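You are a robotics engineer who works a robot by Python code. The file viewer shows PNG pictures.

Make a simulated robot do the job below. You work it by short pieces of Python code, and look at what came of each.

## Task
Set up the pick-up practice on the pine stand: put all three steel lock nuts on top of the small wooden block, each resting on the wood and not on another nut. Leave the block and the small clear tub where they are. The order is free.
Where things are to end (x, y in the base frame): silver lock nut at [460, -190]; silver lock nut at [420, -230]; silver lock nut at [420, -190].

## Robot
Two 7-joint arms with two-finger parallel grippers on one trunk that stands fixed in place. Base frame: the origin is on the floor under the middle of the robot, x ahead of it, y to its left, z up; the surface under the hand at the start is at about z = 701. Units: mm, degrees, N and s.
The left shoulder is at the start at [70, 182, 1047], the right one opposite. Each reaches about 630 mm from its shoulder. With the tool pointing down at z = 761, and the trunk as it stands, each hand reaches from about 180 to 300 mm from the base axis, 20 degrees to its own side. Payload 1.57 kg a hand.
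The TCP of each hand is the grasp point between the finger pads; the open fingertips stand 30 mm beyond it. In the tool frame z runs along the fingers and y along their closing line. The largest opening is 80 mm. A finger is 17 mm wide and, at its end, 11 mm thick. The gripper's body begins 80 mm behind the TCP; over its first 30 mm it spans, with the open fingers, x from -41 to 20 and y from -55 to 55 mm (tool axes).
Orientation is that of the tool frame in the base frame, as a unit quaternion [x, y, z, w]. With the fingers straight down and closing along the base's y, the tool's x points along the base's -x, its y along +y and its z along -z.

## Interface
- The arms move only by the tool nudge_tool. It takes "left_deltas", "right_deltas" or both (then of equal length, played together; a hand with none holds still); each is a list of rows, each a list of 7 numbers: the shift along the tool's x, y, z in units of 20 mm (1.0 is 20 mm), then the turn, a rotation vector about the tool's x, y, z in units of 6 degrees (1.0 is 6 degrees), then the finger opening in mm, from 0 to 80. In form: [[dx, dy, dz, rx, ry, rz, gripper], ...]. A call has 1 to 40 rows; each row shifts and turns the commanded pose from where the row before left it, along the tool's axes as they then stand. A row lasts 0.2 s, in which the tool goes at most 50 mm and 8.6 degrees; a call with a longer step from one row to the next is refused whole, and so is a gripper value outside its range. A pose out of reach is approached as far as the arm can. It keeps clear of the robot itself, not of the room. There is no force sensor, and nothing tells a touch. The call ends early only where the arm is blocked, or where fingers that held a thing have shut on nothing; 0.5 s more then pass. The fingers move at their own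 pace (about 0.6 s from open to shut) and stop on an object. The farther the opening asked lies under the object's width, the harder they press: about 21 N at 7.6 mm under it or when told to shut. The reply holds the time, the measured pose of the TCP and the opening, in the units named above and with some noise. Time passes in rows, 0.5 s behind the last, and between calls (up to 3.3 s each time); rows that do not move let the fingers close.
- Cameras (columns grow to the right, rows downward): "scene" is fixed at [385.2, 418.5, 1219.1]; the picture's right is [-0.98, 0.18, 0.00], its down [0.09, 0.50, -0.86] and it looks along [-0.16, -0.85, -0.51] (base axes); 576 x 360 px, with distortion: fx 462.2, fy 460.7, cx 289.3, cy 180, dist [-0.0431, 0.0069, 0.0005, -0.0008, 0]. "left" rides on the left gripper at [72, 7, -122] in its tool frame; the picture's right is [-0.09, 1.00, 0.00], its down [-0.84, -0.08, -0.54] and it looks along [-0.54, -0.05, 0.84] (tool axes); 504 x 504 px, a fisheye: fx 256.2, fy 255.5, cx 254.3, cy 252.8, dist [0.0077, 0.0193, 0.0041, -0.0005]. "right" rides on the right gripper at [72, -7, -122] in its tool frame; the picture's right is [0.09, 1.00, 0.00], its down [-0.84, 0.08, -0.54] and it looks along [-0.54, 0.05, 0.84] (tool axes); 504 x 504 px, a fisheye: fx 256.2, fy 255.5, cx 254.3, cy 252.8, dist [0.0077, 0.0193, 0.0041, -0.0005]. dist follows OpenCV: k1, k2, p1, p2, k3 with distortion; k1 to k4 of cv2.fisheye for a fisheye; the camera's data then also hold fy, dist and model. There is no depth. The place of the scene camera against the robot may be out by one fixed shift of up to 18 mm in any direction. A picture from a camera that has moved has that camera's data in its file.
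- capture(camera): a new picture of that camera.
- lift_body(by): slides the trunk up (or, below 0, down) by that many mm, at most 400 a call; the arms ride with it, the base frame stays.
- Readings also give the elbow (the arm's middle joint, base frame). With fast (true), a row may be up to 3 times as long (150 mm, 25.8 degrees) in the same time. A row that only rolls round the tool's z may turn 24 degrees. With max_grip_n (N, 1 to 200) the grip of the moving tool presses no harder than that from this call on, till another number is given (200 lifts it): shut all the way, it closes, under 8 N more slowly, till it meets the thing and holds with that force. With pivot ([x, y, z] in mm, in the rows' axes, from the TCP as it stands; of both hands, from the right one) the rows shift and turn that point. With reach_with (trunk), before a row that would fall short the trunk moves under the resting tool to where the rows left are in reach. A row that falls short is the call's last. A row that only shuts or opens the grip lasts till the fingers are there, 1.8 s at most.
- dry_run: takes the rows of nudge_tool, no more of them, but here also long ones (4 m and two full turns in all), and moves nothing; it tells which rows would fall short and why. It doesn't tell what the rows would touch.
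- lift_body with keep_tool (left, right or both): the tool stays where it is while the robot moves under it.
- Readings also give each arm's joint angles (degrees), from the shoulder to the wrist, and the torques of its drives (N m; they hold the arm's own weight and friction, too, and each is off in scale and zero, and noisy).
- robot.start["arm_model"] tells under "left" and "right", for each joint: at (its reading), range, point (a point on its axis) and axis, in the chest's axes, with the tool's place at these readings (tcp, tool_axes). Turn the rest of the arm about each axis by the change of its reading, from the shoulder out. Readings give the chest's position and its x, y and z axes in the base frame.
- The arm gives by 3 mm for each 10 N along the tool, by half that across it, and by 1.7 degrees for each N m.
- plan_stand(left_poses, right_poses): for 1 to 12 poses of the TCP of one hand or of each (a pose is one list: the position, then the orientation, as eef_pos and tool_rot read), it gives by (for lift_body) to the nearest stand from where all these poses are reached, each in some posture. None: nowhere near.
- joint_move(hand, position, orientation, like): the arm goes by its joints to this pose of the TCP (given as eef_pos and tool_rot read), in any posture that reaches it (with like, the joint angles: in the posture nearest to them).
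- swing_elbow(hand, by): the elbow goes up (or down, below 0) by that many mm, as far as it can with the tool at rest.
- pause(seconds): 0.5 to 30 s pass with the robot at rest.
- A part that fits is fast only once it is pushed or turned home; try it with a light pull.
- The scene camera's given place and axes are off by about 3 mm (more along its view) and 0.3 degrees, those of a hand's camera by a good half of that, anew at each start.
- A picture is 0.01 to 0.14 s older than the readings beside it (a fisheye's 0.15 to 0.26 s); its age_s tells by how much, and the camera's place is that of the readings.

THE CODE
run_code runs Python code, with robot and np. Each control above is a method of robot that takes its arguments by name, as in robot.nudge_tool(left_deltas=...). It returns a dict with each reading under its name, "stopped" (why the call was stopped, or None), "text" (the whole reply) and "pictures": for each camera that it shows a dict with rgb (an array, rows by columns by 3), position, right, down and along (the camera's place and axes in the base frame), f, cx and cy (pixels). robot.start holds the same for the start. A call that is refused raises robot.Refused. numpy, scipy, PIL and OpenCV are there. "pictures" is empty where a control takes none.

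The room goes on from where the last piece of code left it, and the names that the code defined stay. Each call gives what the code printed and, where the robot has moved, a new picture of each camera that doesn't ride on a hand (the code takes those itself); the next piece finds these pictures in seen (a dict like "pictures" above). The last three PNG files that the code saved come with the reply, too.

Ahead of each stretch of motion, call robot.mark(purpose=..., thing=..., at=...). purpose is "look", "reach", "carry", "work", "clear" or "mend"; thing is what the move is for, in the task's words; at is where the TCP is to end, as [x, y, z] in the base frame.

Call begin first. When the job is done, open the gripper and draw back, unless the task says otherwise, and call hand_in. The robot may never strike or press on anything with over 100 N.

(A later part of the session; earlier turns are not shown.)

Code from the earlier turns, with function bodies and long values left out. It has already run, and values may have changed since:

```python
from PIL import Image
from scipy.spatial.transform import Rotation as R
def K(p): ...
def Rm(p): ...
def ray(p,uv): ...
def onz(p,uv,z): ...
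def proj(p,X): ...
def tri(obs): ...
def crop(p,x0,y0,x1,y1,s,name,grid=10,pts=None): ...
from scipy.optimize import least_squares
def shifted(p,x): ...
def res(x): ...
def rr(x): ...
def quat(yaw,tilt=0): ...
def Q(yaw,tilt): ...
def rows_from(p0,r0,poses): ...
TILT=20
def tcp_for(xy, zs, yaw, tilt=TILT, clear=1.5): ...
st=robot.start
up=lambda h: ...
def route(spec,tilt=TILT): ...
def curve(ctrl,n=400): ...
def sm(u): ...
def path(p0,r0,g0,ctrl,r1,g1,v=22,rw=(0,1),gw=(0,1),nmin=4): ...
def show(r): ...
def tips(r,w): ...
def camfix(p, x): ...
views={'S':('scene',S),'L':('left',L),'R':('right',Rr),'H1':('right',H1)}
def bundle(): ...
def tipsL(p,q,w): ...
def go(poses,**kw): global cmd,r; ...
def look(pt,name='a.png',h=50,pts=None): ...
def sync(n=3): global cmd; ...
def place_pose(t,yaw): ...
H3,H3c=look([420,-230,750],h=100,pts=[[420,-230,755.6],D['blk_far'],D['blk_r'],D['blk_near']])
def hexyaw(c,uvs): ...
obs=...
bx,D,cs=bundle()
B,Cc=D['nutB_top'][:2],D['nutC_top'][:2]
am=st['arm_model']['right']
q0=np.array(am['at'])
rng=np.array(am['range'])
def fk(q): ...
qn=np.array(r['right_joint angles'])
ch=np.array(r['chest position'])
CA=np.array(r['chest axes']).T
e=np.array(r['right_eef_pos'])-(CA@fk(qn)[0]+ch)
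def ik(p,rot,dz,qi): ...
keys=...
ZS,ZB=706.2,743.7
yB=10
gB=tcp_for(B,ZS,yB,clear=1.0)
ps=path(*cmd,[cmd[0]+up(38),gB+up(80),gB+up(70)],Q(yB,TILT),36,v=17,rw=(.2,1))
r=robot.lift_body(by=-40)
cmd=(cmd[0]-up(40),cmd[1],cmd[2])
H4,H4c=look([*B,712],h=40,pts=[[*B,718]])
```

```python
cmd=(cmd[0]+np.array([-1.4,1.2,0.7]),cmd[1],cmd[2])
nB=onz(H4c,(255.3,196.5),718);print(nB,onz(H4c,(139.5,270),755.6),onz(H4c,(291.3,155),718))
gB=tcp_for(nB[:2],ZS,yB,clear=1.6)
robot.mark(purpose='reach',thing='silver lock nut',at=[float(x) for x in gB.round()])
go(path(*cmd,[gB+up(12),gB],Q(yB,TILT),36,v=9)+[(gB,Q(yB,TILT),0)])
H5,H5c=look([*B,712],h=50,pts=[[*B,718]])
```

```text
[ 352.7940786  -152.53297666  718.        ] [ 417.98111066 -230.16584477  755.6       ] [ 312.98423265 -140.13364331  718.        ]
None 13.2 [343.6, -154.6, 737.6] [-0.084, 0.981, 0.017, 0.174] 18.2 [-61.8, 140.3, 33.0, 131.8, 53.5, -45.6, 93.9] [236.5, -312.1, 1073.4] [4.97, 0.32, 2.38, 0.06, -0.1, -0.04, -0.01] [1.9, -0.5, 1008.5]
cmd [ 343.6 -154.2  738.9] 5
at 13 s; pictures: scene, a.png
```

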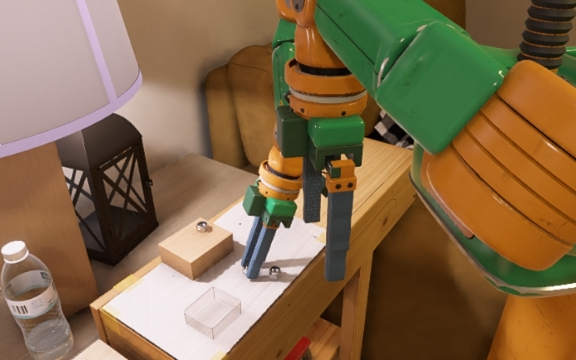

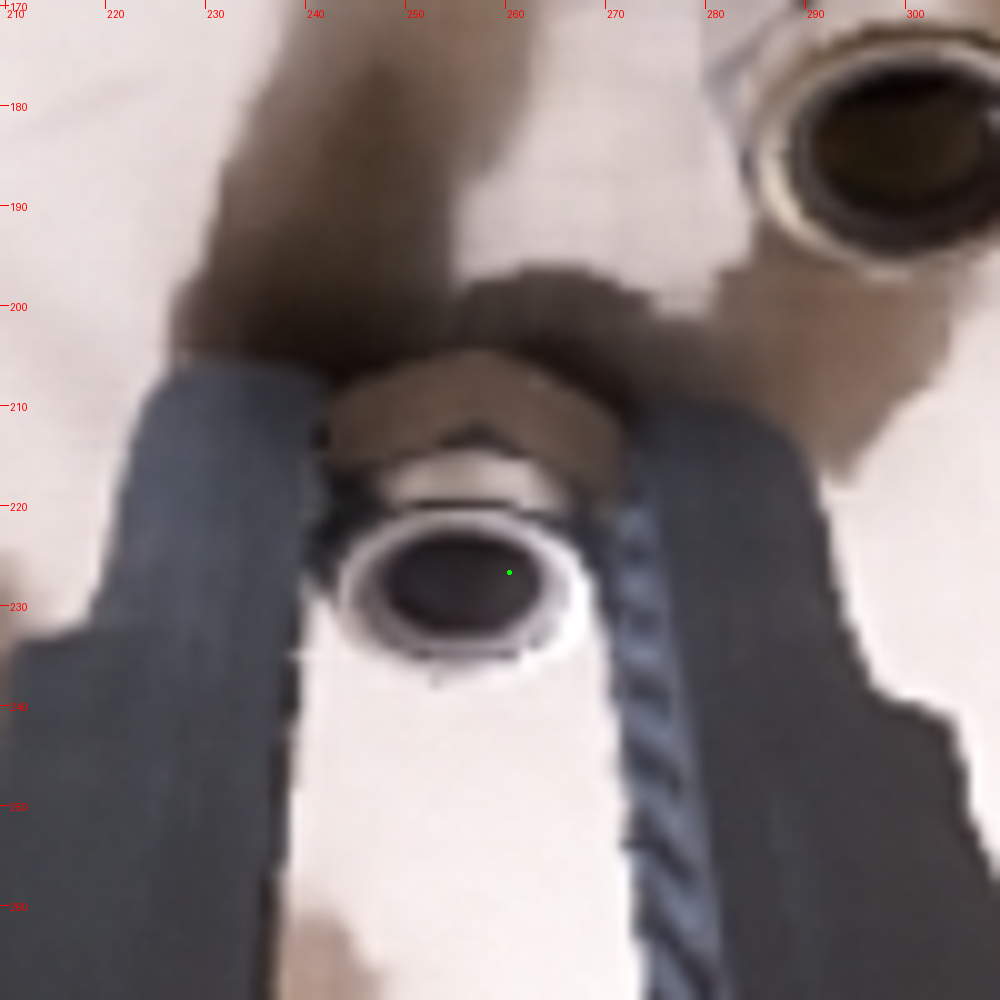

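```python
pB=place_pose((460,-190),yB);pB[2]=gB[2]+ZB-ZS
robot.mark(purpose='carry',thing='silver lock nut',at=[float(x) for x in pB.round()])
ps=path(*cmd,[cmd[0]+up(70),pB+up(32),pB],Q(yB,TILT),0,v=15)
print(np.array([p[0] for p in ps]).round())
go(ps)
H6,H6c=look([460,-190,750],h=100,pts=[[460,-190,755.6],[420,-230,755.6],[420,-190,743.6],D['blk_far'],D['blk_r'],D['blk_near']])
Sx=robot.capture(camera='scene')['pictures']['scene'];crop(Sx,150,195,250,285,10,'b.png',5)
```

```text
[[ 344. -154.  742.]
 [ 344. -154.  752.]
 [ 346. -155.  766.]
 [ 352. -157.  783.]
 [ 364. -161.  799.]
 [ 382. -168.  807.]
 [ 402. -175.  808.]
 [ 421. -182.  806.]
 [ 437. -188.  799.]
 [ 446. -191.  789.]
 [ 448. -192.  780.]
 [ 449. -192.  776.]]
None 16.0 [448.4, -192.2, 776.3] [-0.084, 0.981, 0.017, 0.174] 18.2 [-60.9, 141.4, 38.1, 98.6, 94.5, -40.5, 44.4] [238.1, -306.0, 1076.4] [6.0, 0.93, 3.07, -1.35, 0.04, 0.11, -0.04] [2.2, -0.7, 1008.2]
cmd [ 448.6 -191.7  776.4] 12
at 16 s; pictures: scene, a.png, b.png
```

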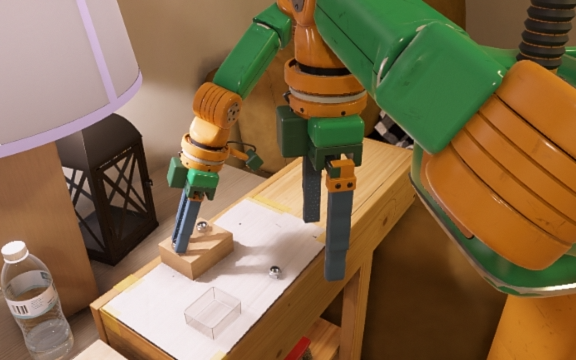

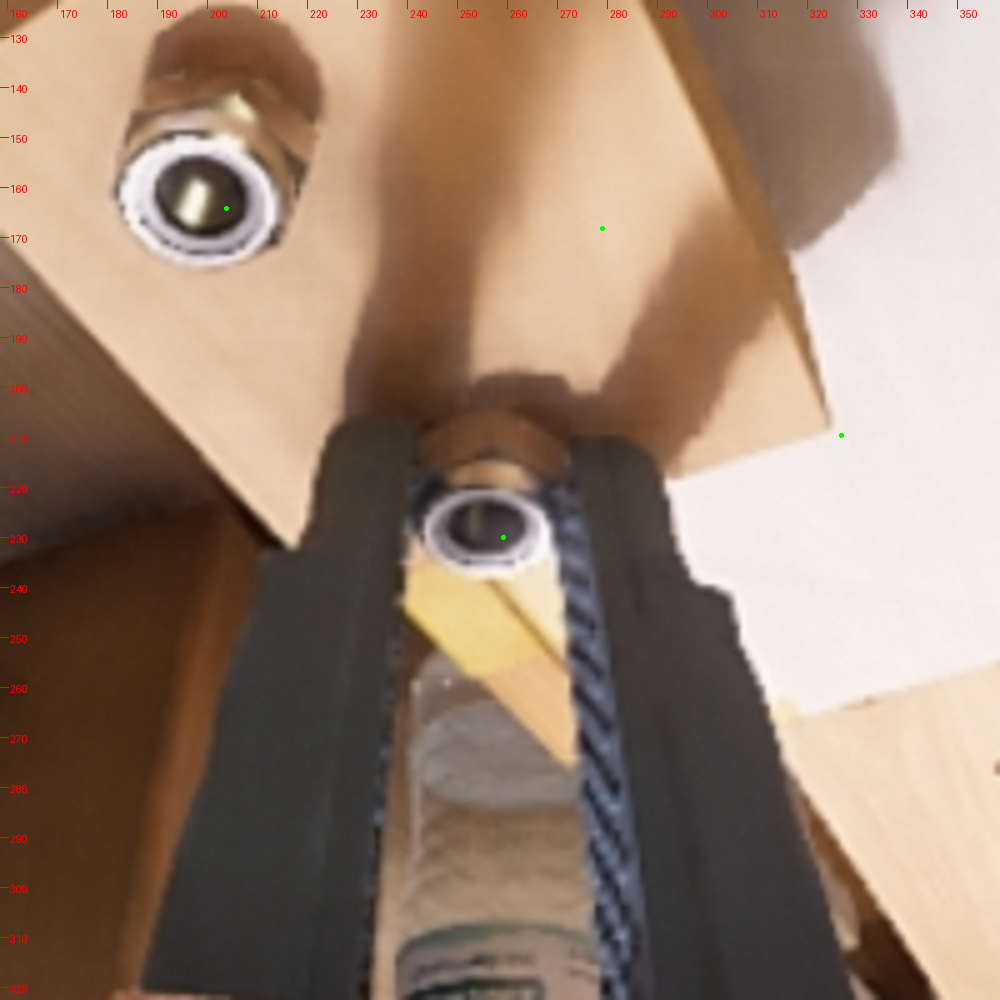

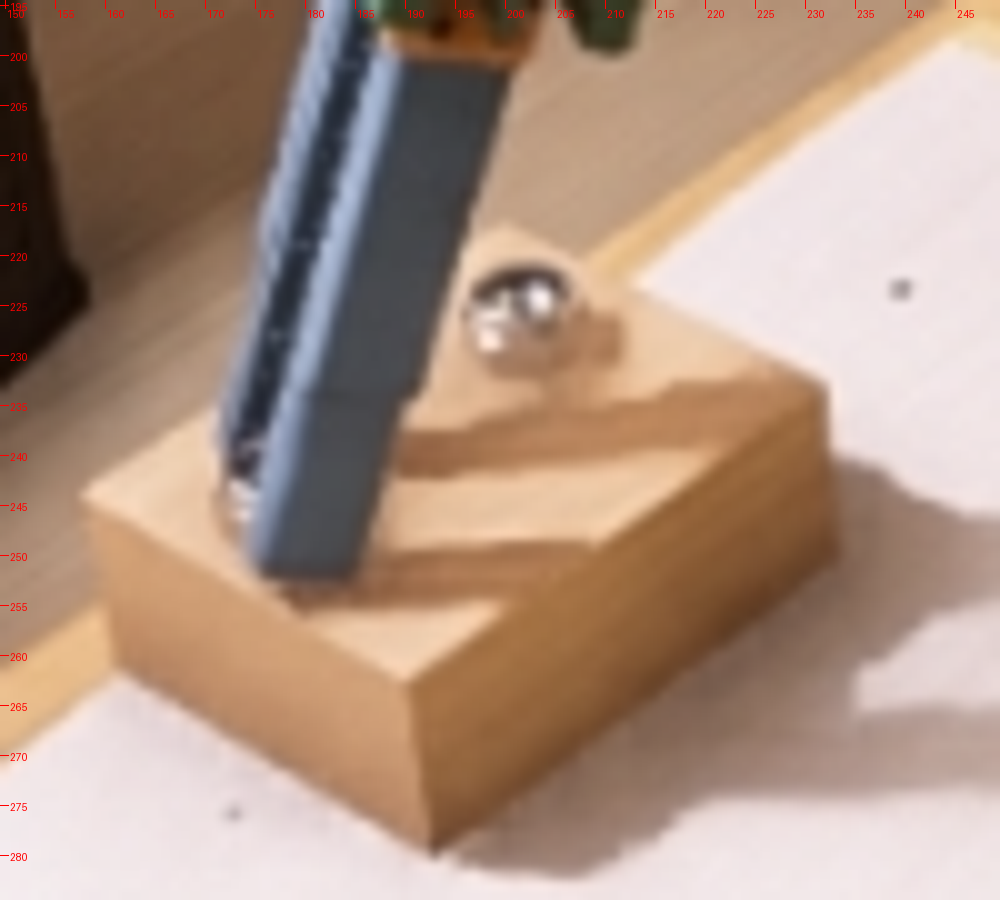

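```python
yC=37;gC=tcp_for(Cc,ZS,yC,clear=1.8)
ps=path(cmd[0],cmd[1],36,[cmd[0]+up(40),gC+up(80),gC+up(28)],Q(yC,TILT),36,v=19,rw=(.2,.9))
pC=place_pose((420,-190),42);pC[2]=gC[2]+ZB-ZS
ps2=path(gC,Q(yC,TILT),36,[gC+up(66)+[8,-3,0],pC+up(34),pC],Q(42,TILT),36,v=15)
d=robot.dry_run(right_deltas=rows_from(cmd[0],cmd[1],ps+[(gC,Q(yC,TILT),36)]+ps2))['text'];print(d)
print(np.array([p[0] for p in ps]).round())
if 'every row' in d:
    robot.mark(purpose='clear',thing='silver lock nut',at=[float(x) for x in cmd[0].round()])
    go([(cmd[0],cmd[1],36)])
    robot.mark(purpose='reach',thing='silver lock nut',at=[float(x) for x in gC.round()])
    go(ps)
    H7,H7c=look([*Cc,712],h=40,pts=[[*Cc,718]])
    Image.fromarray(H7['rgb']).resize((1008,1008),Image.LANCZOS).save('b.png')
```

```text
every row is in reach
[[ 448. -192.  781.]
 [ 445. -190.  793.]
 [ 432. -186.  806.]
 [ 411. -180.  814.]
 [ 386. -172.  817.]
 [ 360. -163.  817.]
 [ 336. -155.  812.]
 [ 317. -149.  800.]
 [ 307. -146.  784.]
 [ 305. -145.  772.]
 [ 305. -145.  767.]]
None 16.5 [448.6, -191.8, 776.3] [-0.085, 0.981, 0.017, 0.172] 36.0 [-61.0, 141.4, 38.2, 98.4, 94.7, -40.6, 44.2] [234.0, -308.3, 1076.7] [6.36, 0.17, 2.57, -0.78, -0.08, 0.08, -0.05] [2.2, -0.3, 1008.2]
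cmd [ 448.6 -191.7  776.4] 1
None 19.2 [306.6, -145.7, 767.0] [-0.313, 0.934, 0.057, 0.165] 36.1 [-52.2, 127.4, 31.2, 141.7, 63.0, -42.8, 55.7] [193.1, -345.9, 1077.5] [3.95, 1.07, 2.59, 0.06, -0.03, 0.08, 0.0] [1.7, -0.7, 1008.0]
cmd [ 305.  -145.4  767.1] 11
at 19 s; pictures: scene, a.png, b.png
```

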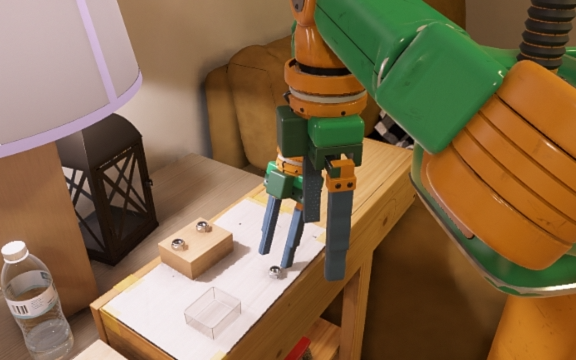

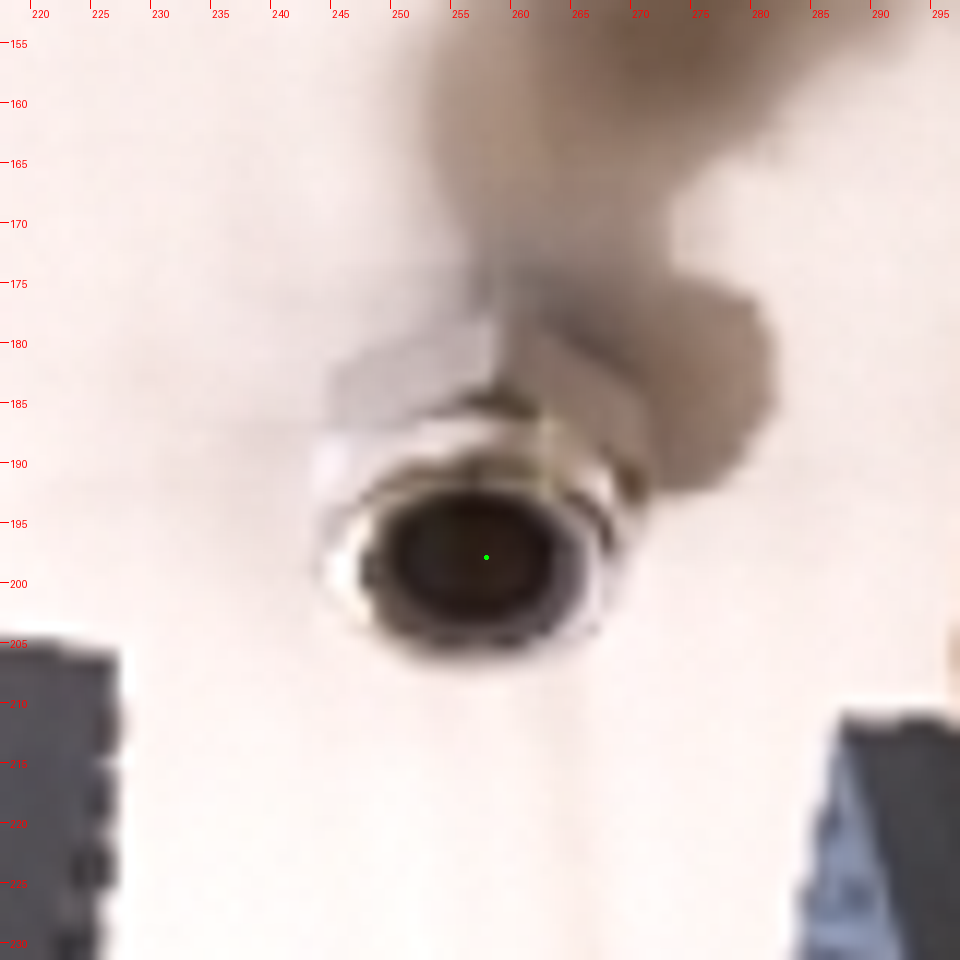

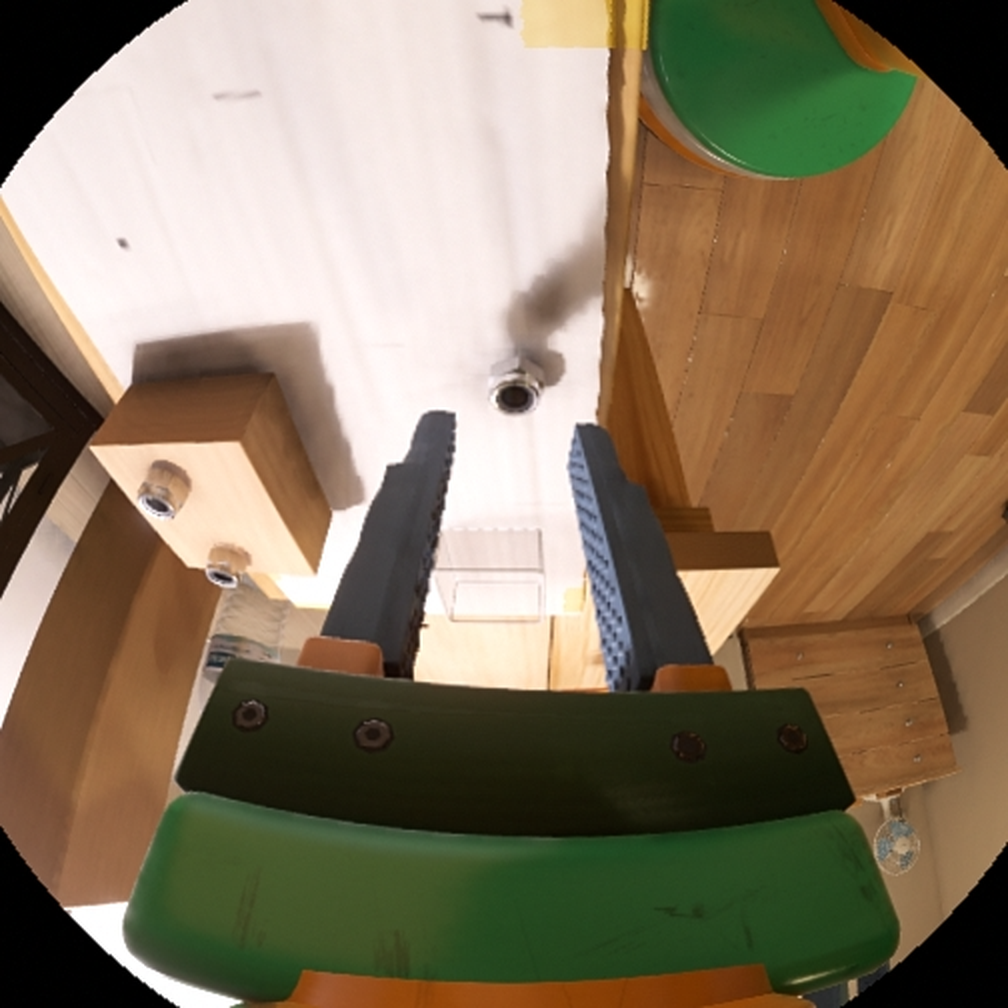

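```python
nC=onz(H7c,(256.8,198.5),718);print(nC,onz(H7c,(77.5,252),755.6),onz(H7c,(111.5,288.5),755.6))
gC=tcp_for(nC[:2]-[.5,0],ZS,yC,clear=1.8)
robot.mark(purpose='reach',thing='silver lock nut',at=[float(x) for x in gC.round()])
go(path(*cmd,[gC+up(12),gC],Q(yC,TILT),36,v=9)+[(gC,Q(yC,TILT),0)])
H8,H8c=look([*Cc,712],h=50,pts=[[*Cc,718]])
```

```text
[ 313.43160592 -139.97711133  718.        ] [ 420.16854313 -231.9499034   755.6       ] [ 459.28575055 -190.63921061  755.6       ]
None 20.8 [305.6, -145.1, 738.8] [-0.312, 0.934, 0.058, 0.165] 18.2 [-60.0, 130.3, 29.8, 138.8, 51.7, -40.3, 63.2] [214.0, -342.3, 1066.9] [4.23, 0.69, 2.37, 0.45, -0.12, 0.11, 0.0] [1.8, -0.6, 1008.3]
cmd [ 305.4 -145.6  739.1] 5
at 21 s; pictures: scene, a.png
```

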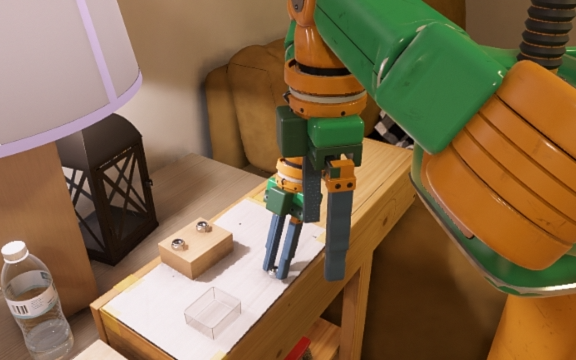

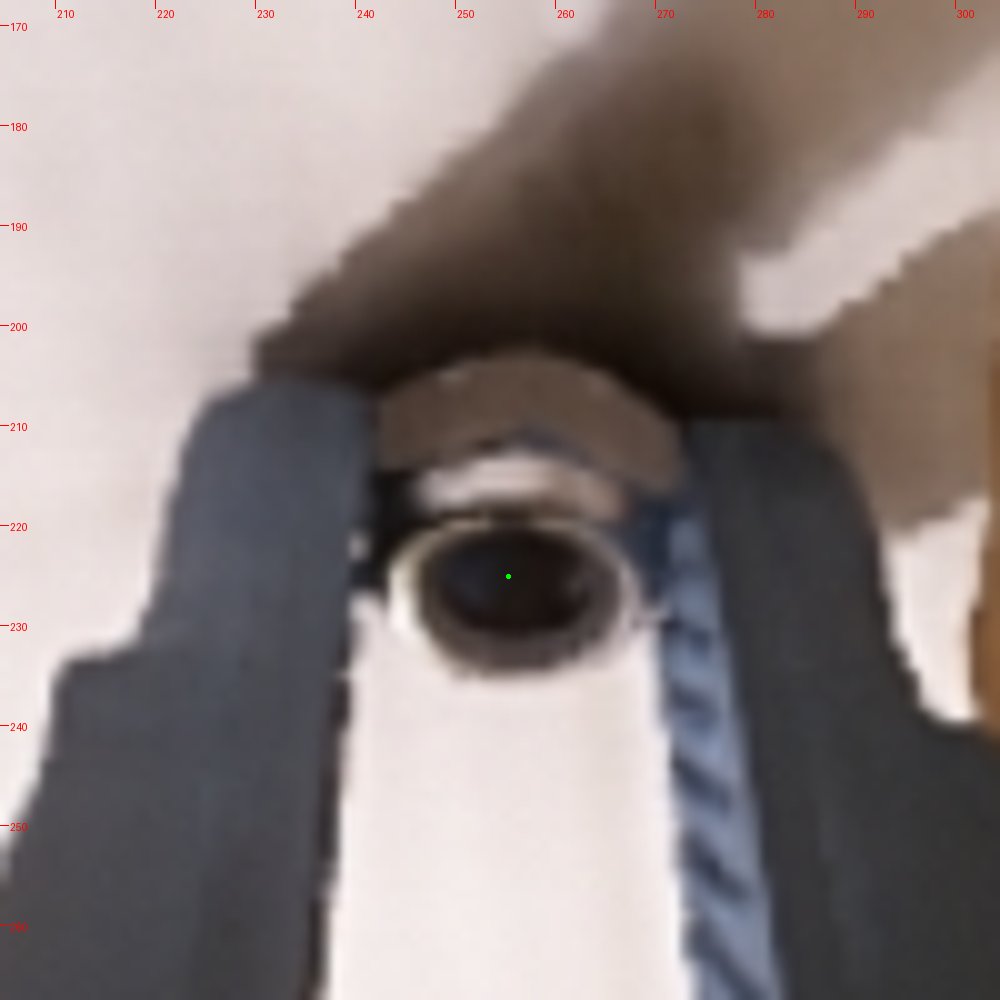

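```python
off=cmd[1].inv().apply(onz(H8c,(256,226.5),718)-np.array(r['right_eef_pos']));off[1]=0;print(off)
yP=45
pC=place_pose((420,-190),yP);pC[2]=gC[2]+ZB-ZS
robot.mark(purpose='carry',thing='silver lock nut',at=[float(x) for x in pC.round()])
ps=path(*cmd,[gC+up(66)+[8,-3,0],pC+up(34),pC],Q(yP,TILT),0,v=15,rw=(.2,.85))
print(np.array([p[0] for p in ps]).round())
go(ps)
H9,H9c=look([420,-190,750],h=100,pts=[[460,-190,755.6],[420,-230,755.6],[420,-190,755.6],D['blk_far'],D['blk_r'],D['blk_near']])
Sx=robot.capture(camera='scene')['pictures']['scene'];crop(Sx,150,195,250,285,10,'b.png',5)
```

```text
[-2.2544191   0.         22.95543911]
[[ 306. -146.  743.]
 [ 307. -146.  752.]
 [ 311. -148.  766.]
 [ 319. -152.  782.]
 [ 331. -158.  797.]
 [ 349. -166.  806.]
 [ 369. -176.  808.]
 [ 387. -185.  806.]
 [ 402. -192.  800.]
 [ 411. -196.  789.]
 [ 413. -197.  780.]
 [ 413. -197.  777.]]
None 23.6 [413.2, -197.0, 777.1] [-0.376, 0.91, 0.068, 0.162] 18.1 [-56.6, 131.4, 33.7, 102.2, 111.8, -37.8, -10.0] [207.3, -336.7, 1076.3] [5.22, 1.55, 2.92, -0.88, 0.11, 0.29, -0.01] [2.0, -0.8, 1008.3]
cmd [ 413.  -197.   776.6] 12
at 24 s; pictures: scene, a.png, b.png
```

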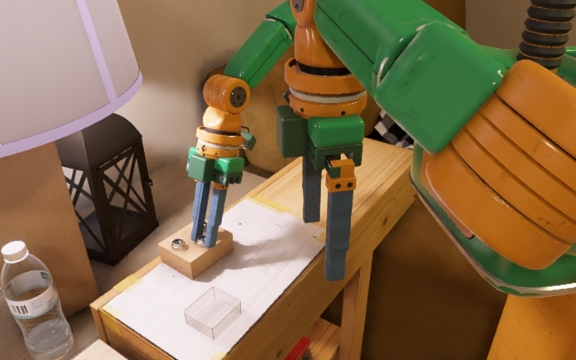

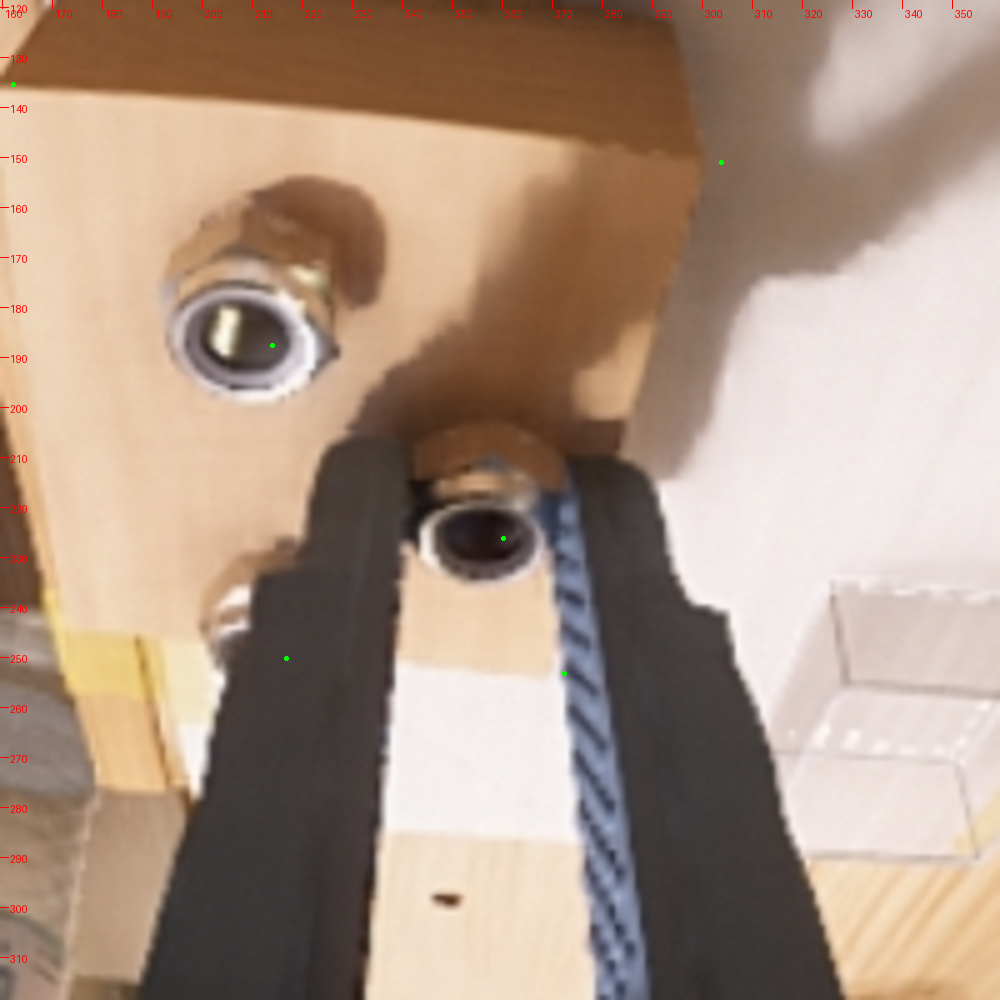

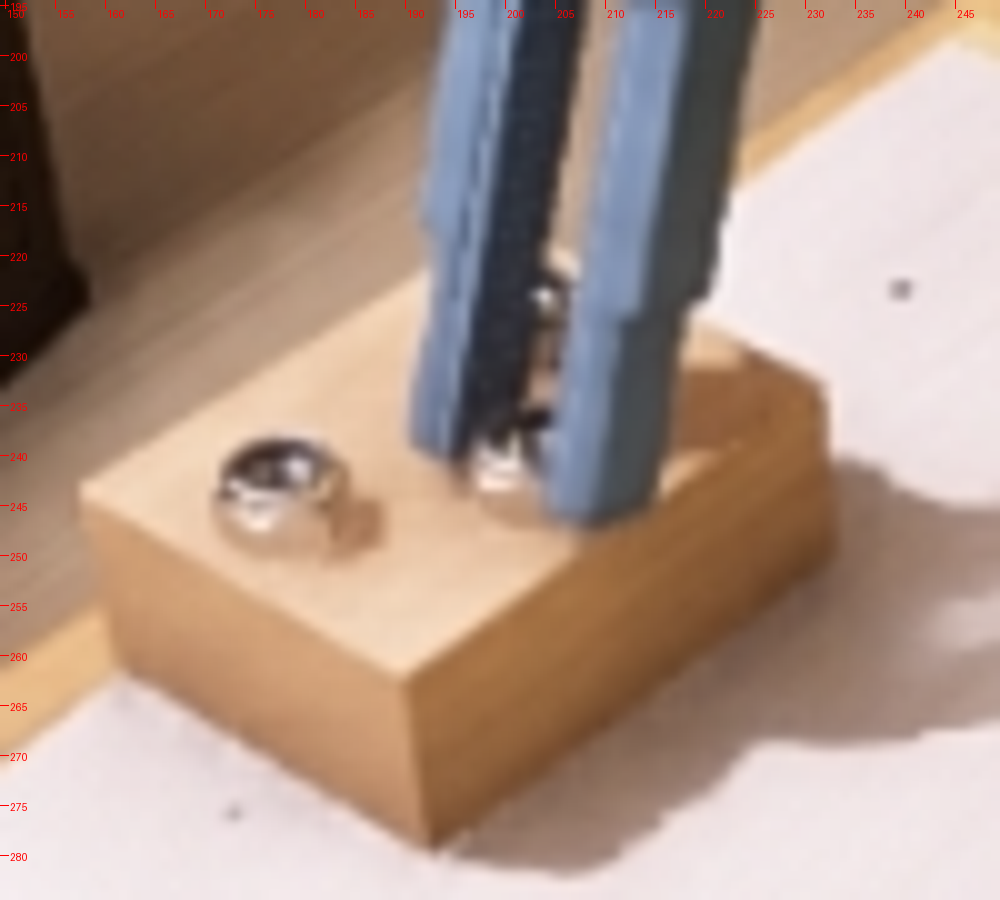

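```python
end=np.array([355,-245,880.])
robot.mark(purpose='clear',thing='silver lock nut',at=[float(x) for x in end])
go([(cmd[0],cmd[1],32)]+path(cmd[0],cmd[1],32,[cmd[0]+up(65),end],cmd[1],80,v=16,gw=(.4,1)))
HA,HAc=look([433,-203,750],h=60,pts=[[460,-190,755.6],[420,-230,755.6],[420,-190,755.6],D['blk_far'],D['blk_r'],D['blk_near']])
Sx=robot.capture(camera='scene')['pictures']['scene'];crop(Sx,150,195,250,285,10,'b.png',5,proj(shifted(Sx,bx[:6]),[[460,-190,755.6],[420,-230,755.6],[420,-190,755.6]]))
```

```text
None 26.1 [354.6, -244.2, 881.3] [-0.376, 0.91, 0.066, 0.163] 79.9 [-22.2, 109.3, 29.9, 113.8, 113.4, -68.7, -13.8] [119.2, -381.1, 1075.9] [3.61, 3.31, 3.52, -1.08, 0.21, 0.36, -0.03] [1.1, -2.7, 1007.9]
cmd [ 355. -245.  880.] 10
at 26 s; pictures: scene, a.png, b.png
```

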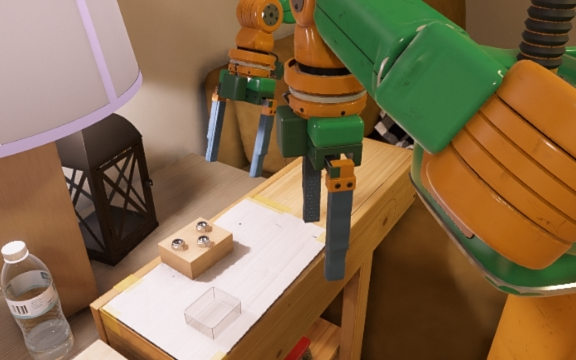

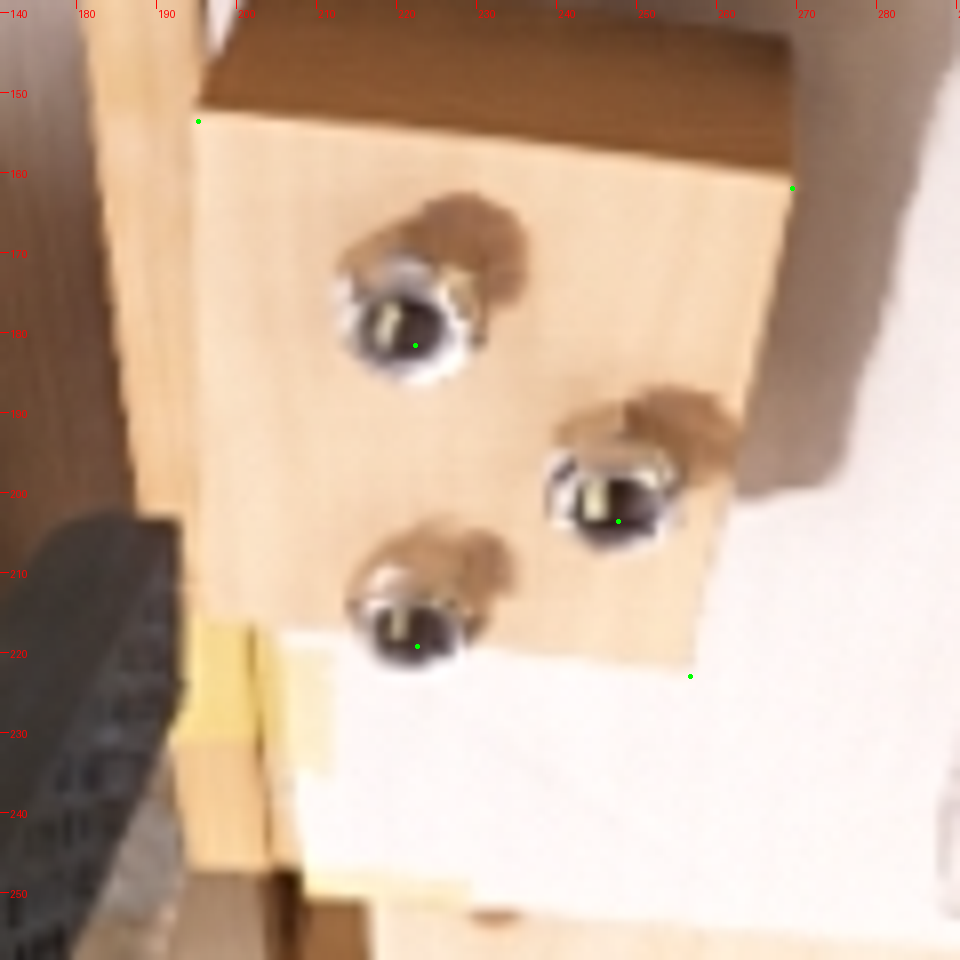

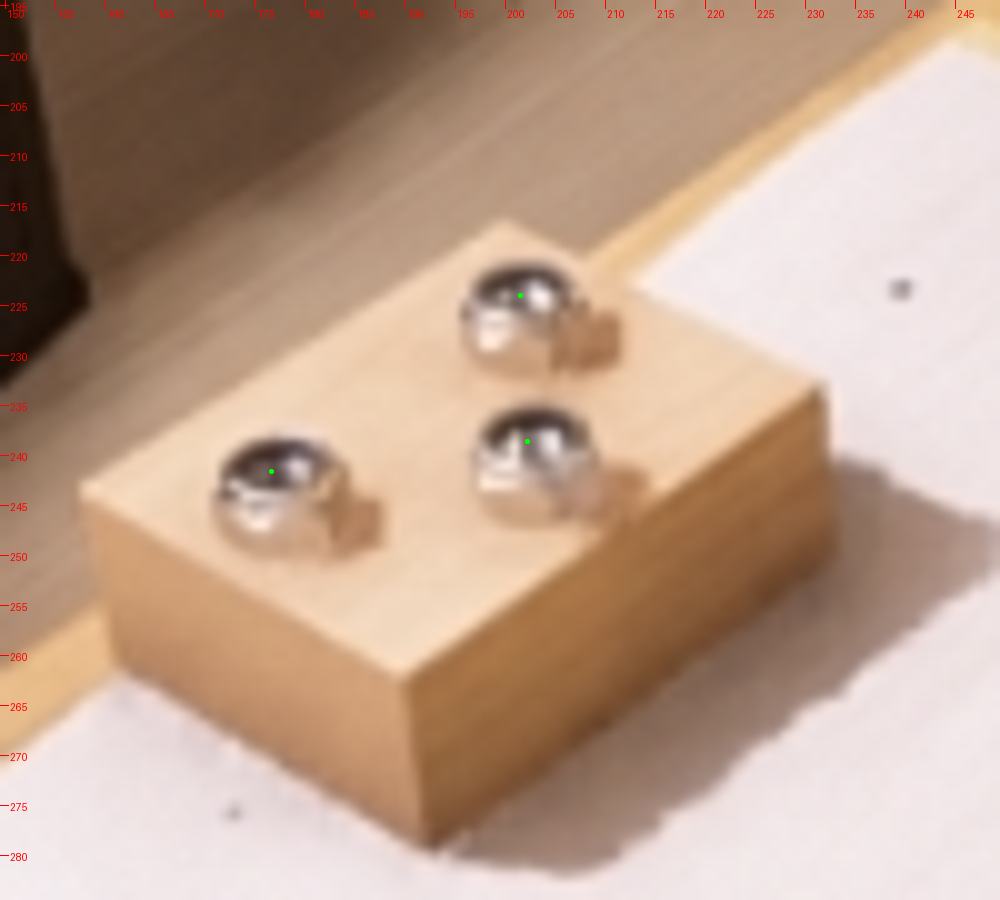

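Request:
hand_in()

```text
Handed in.
```

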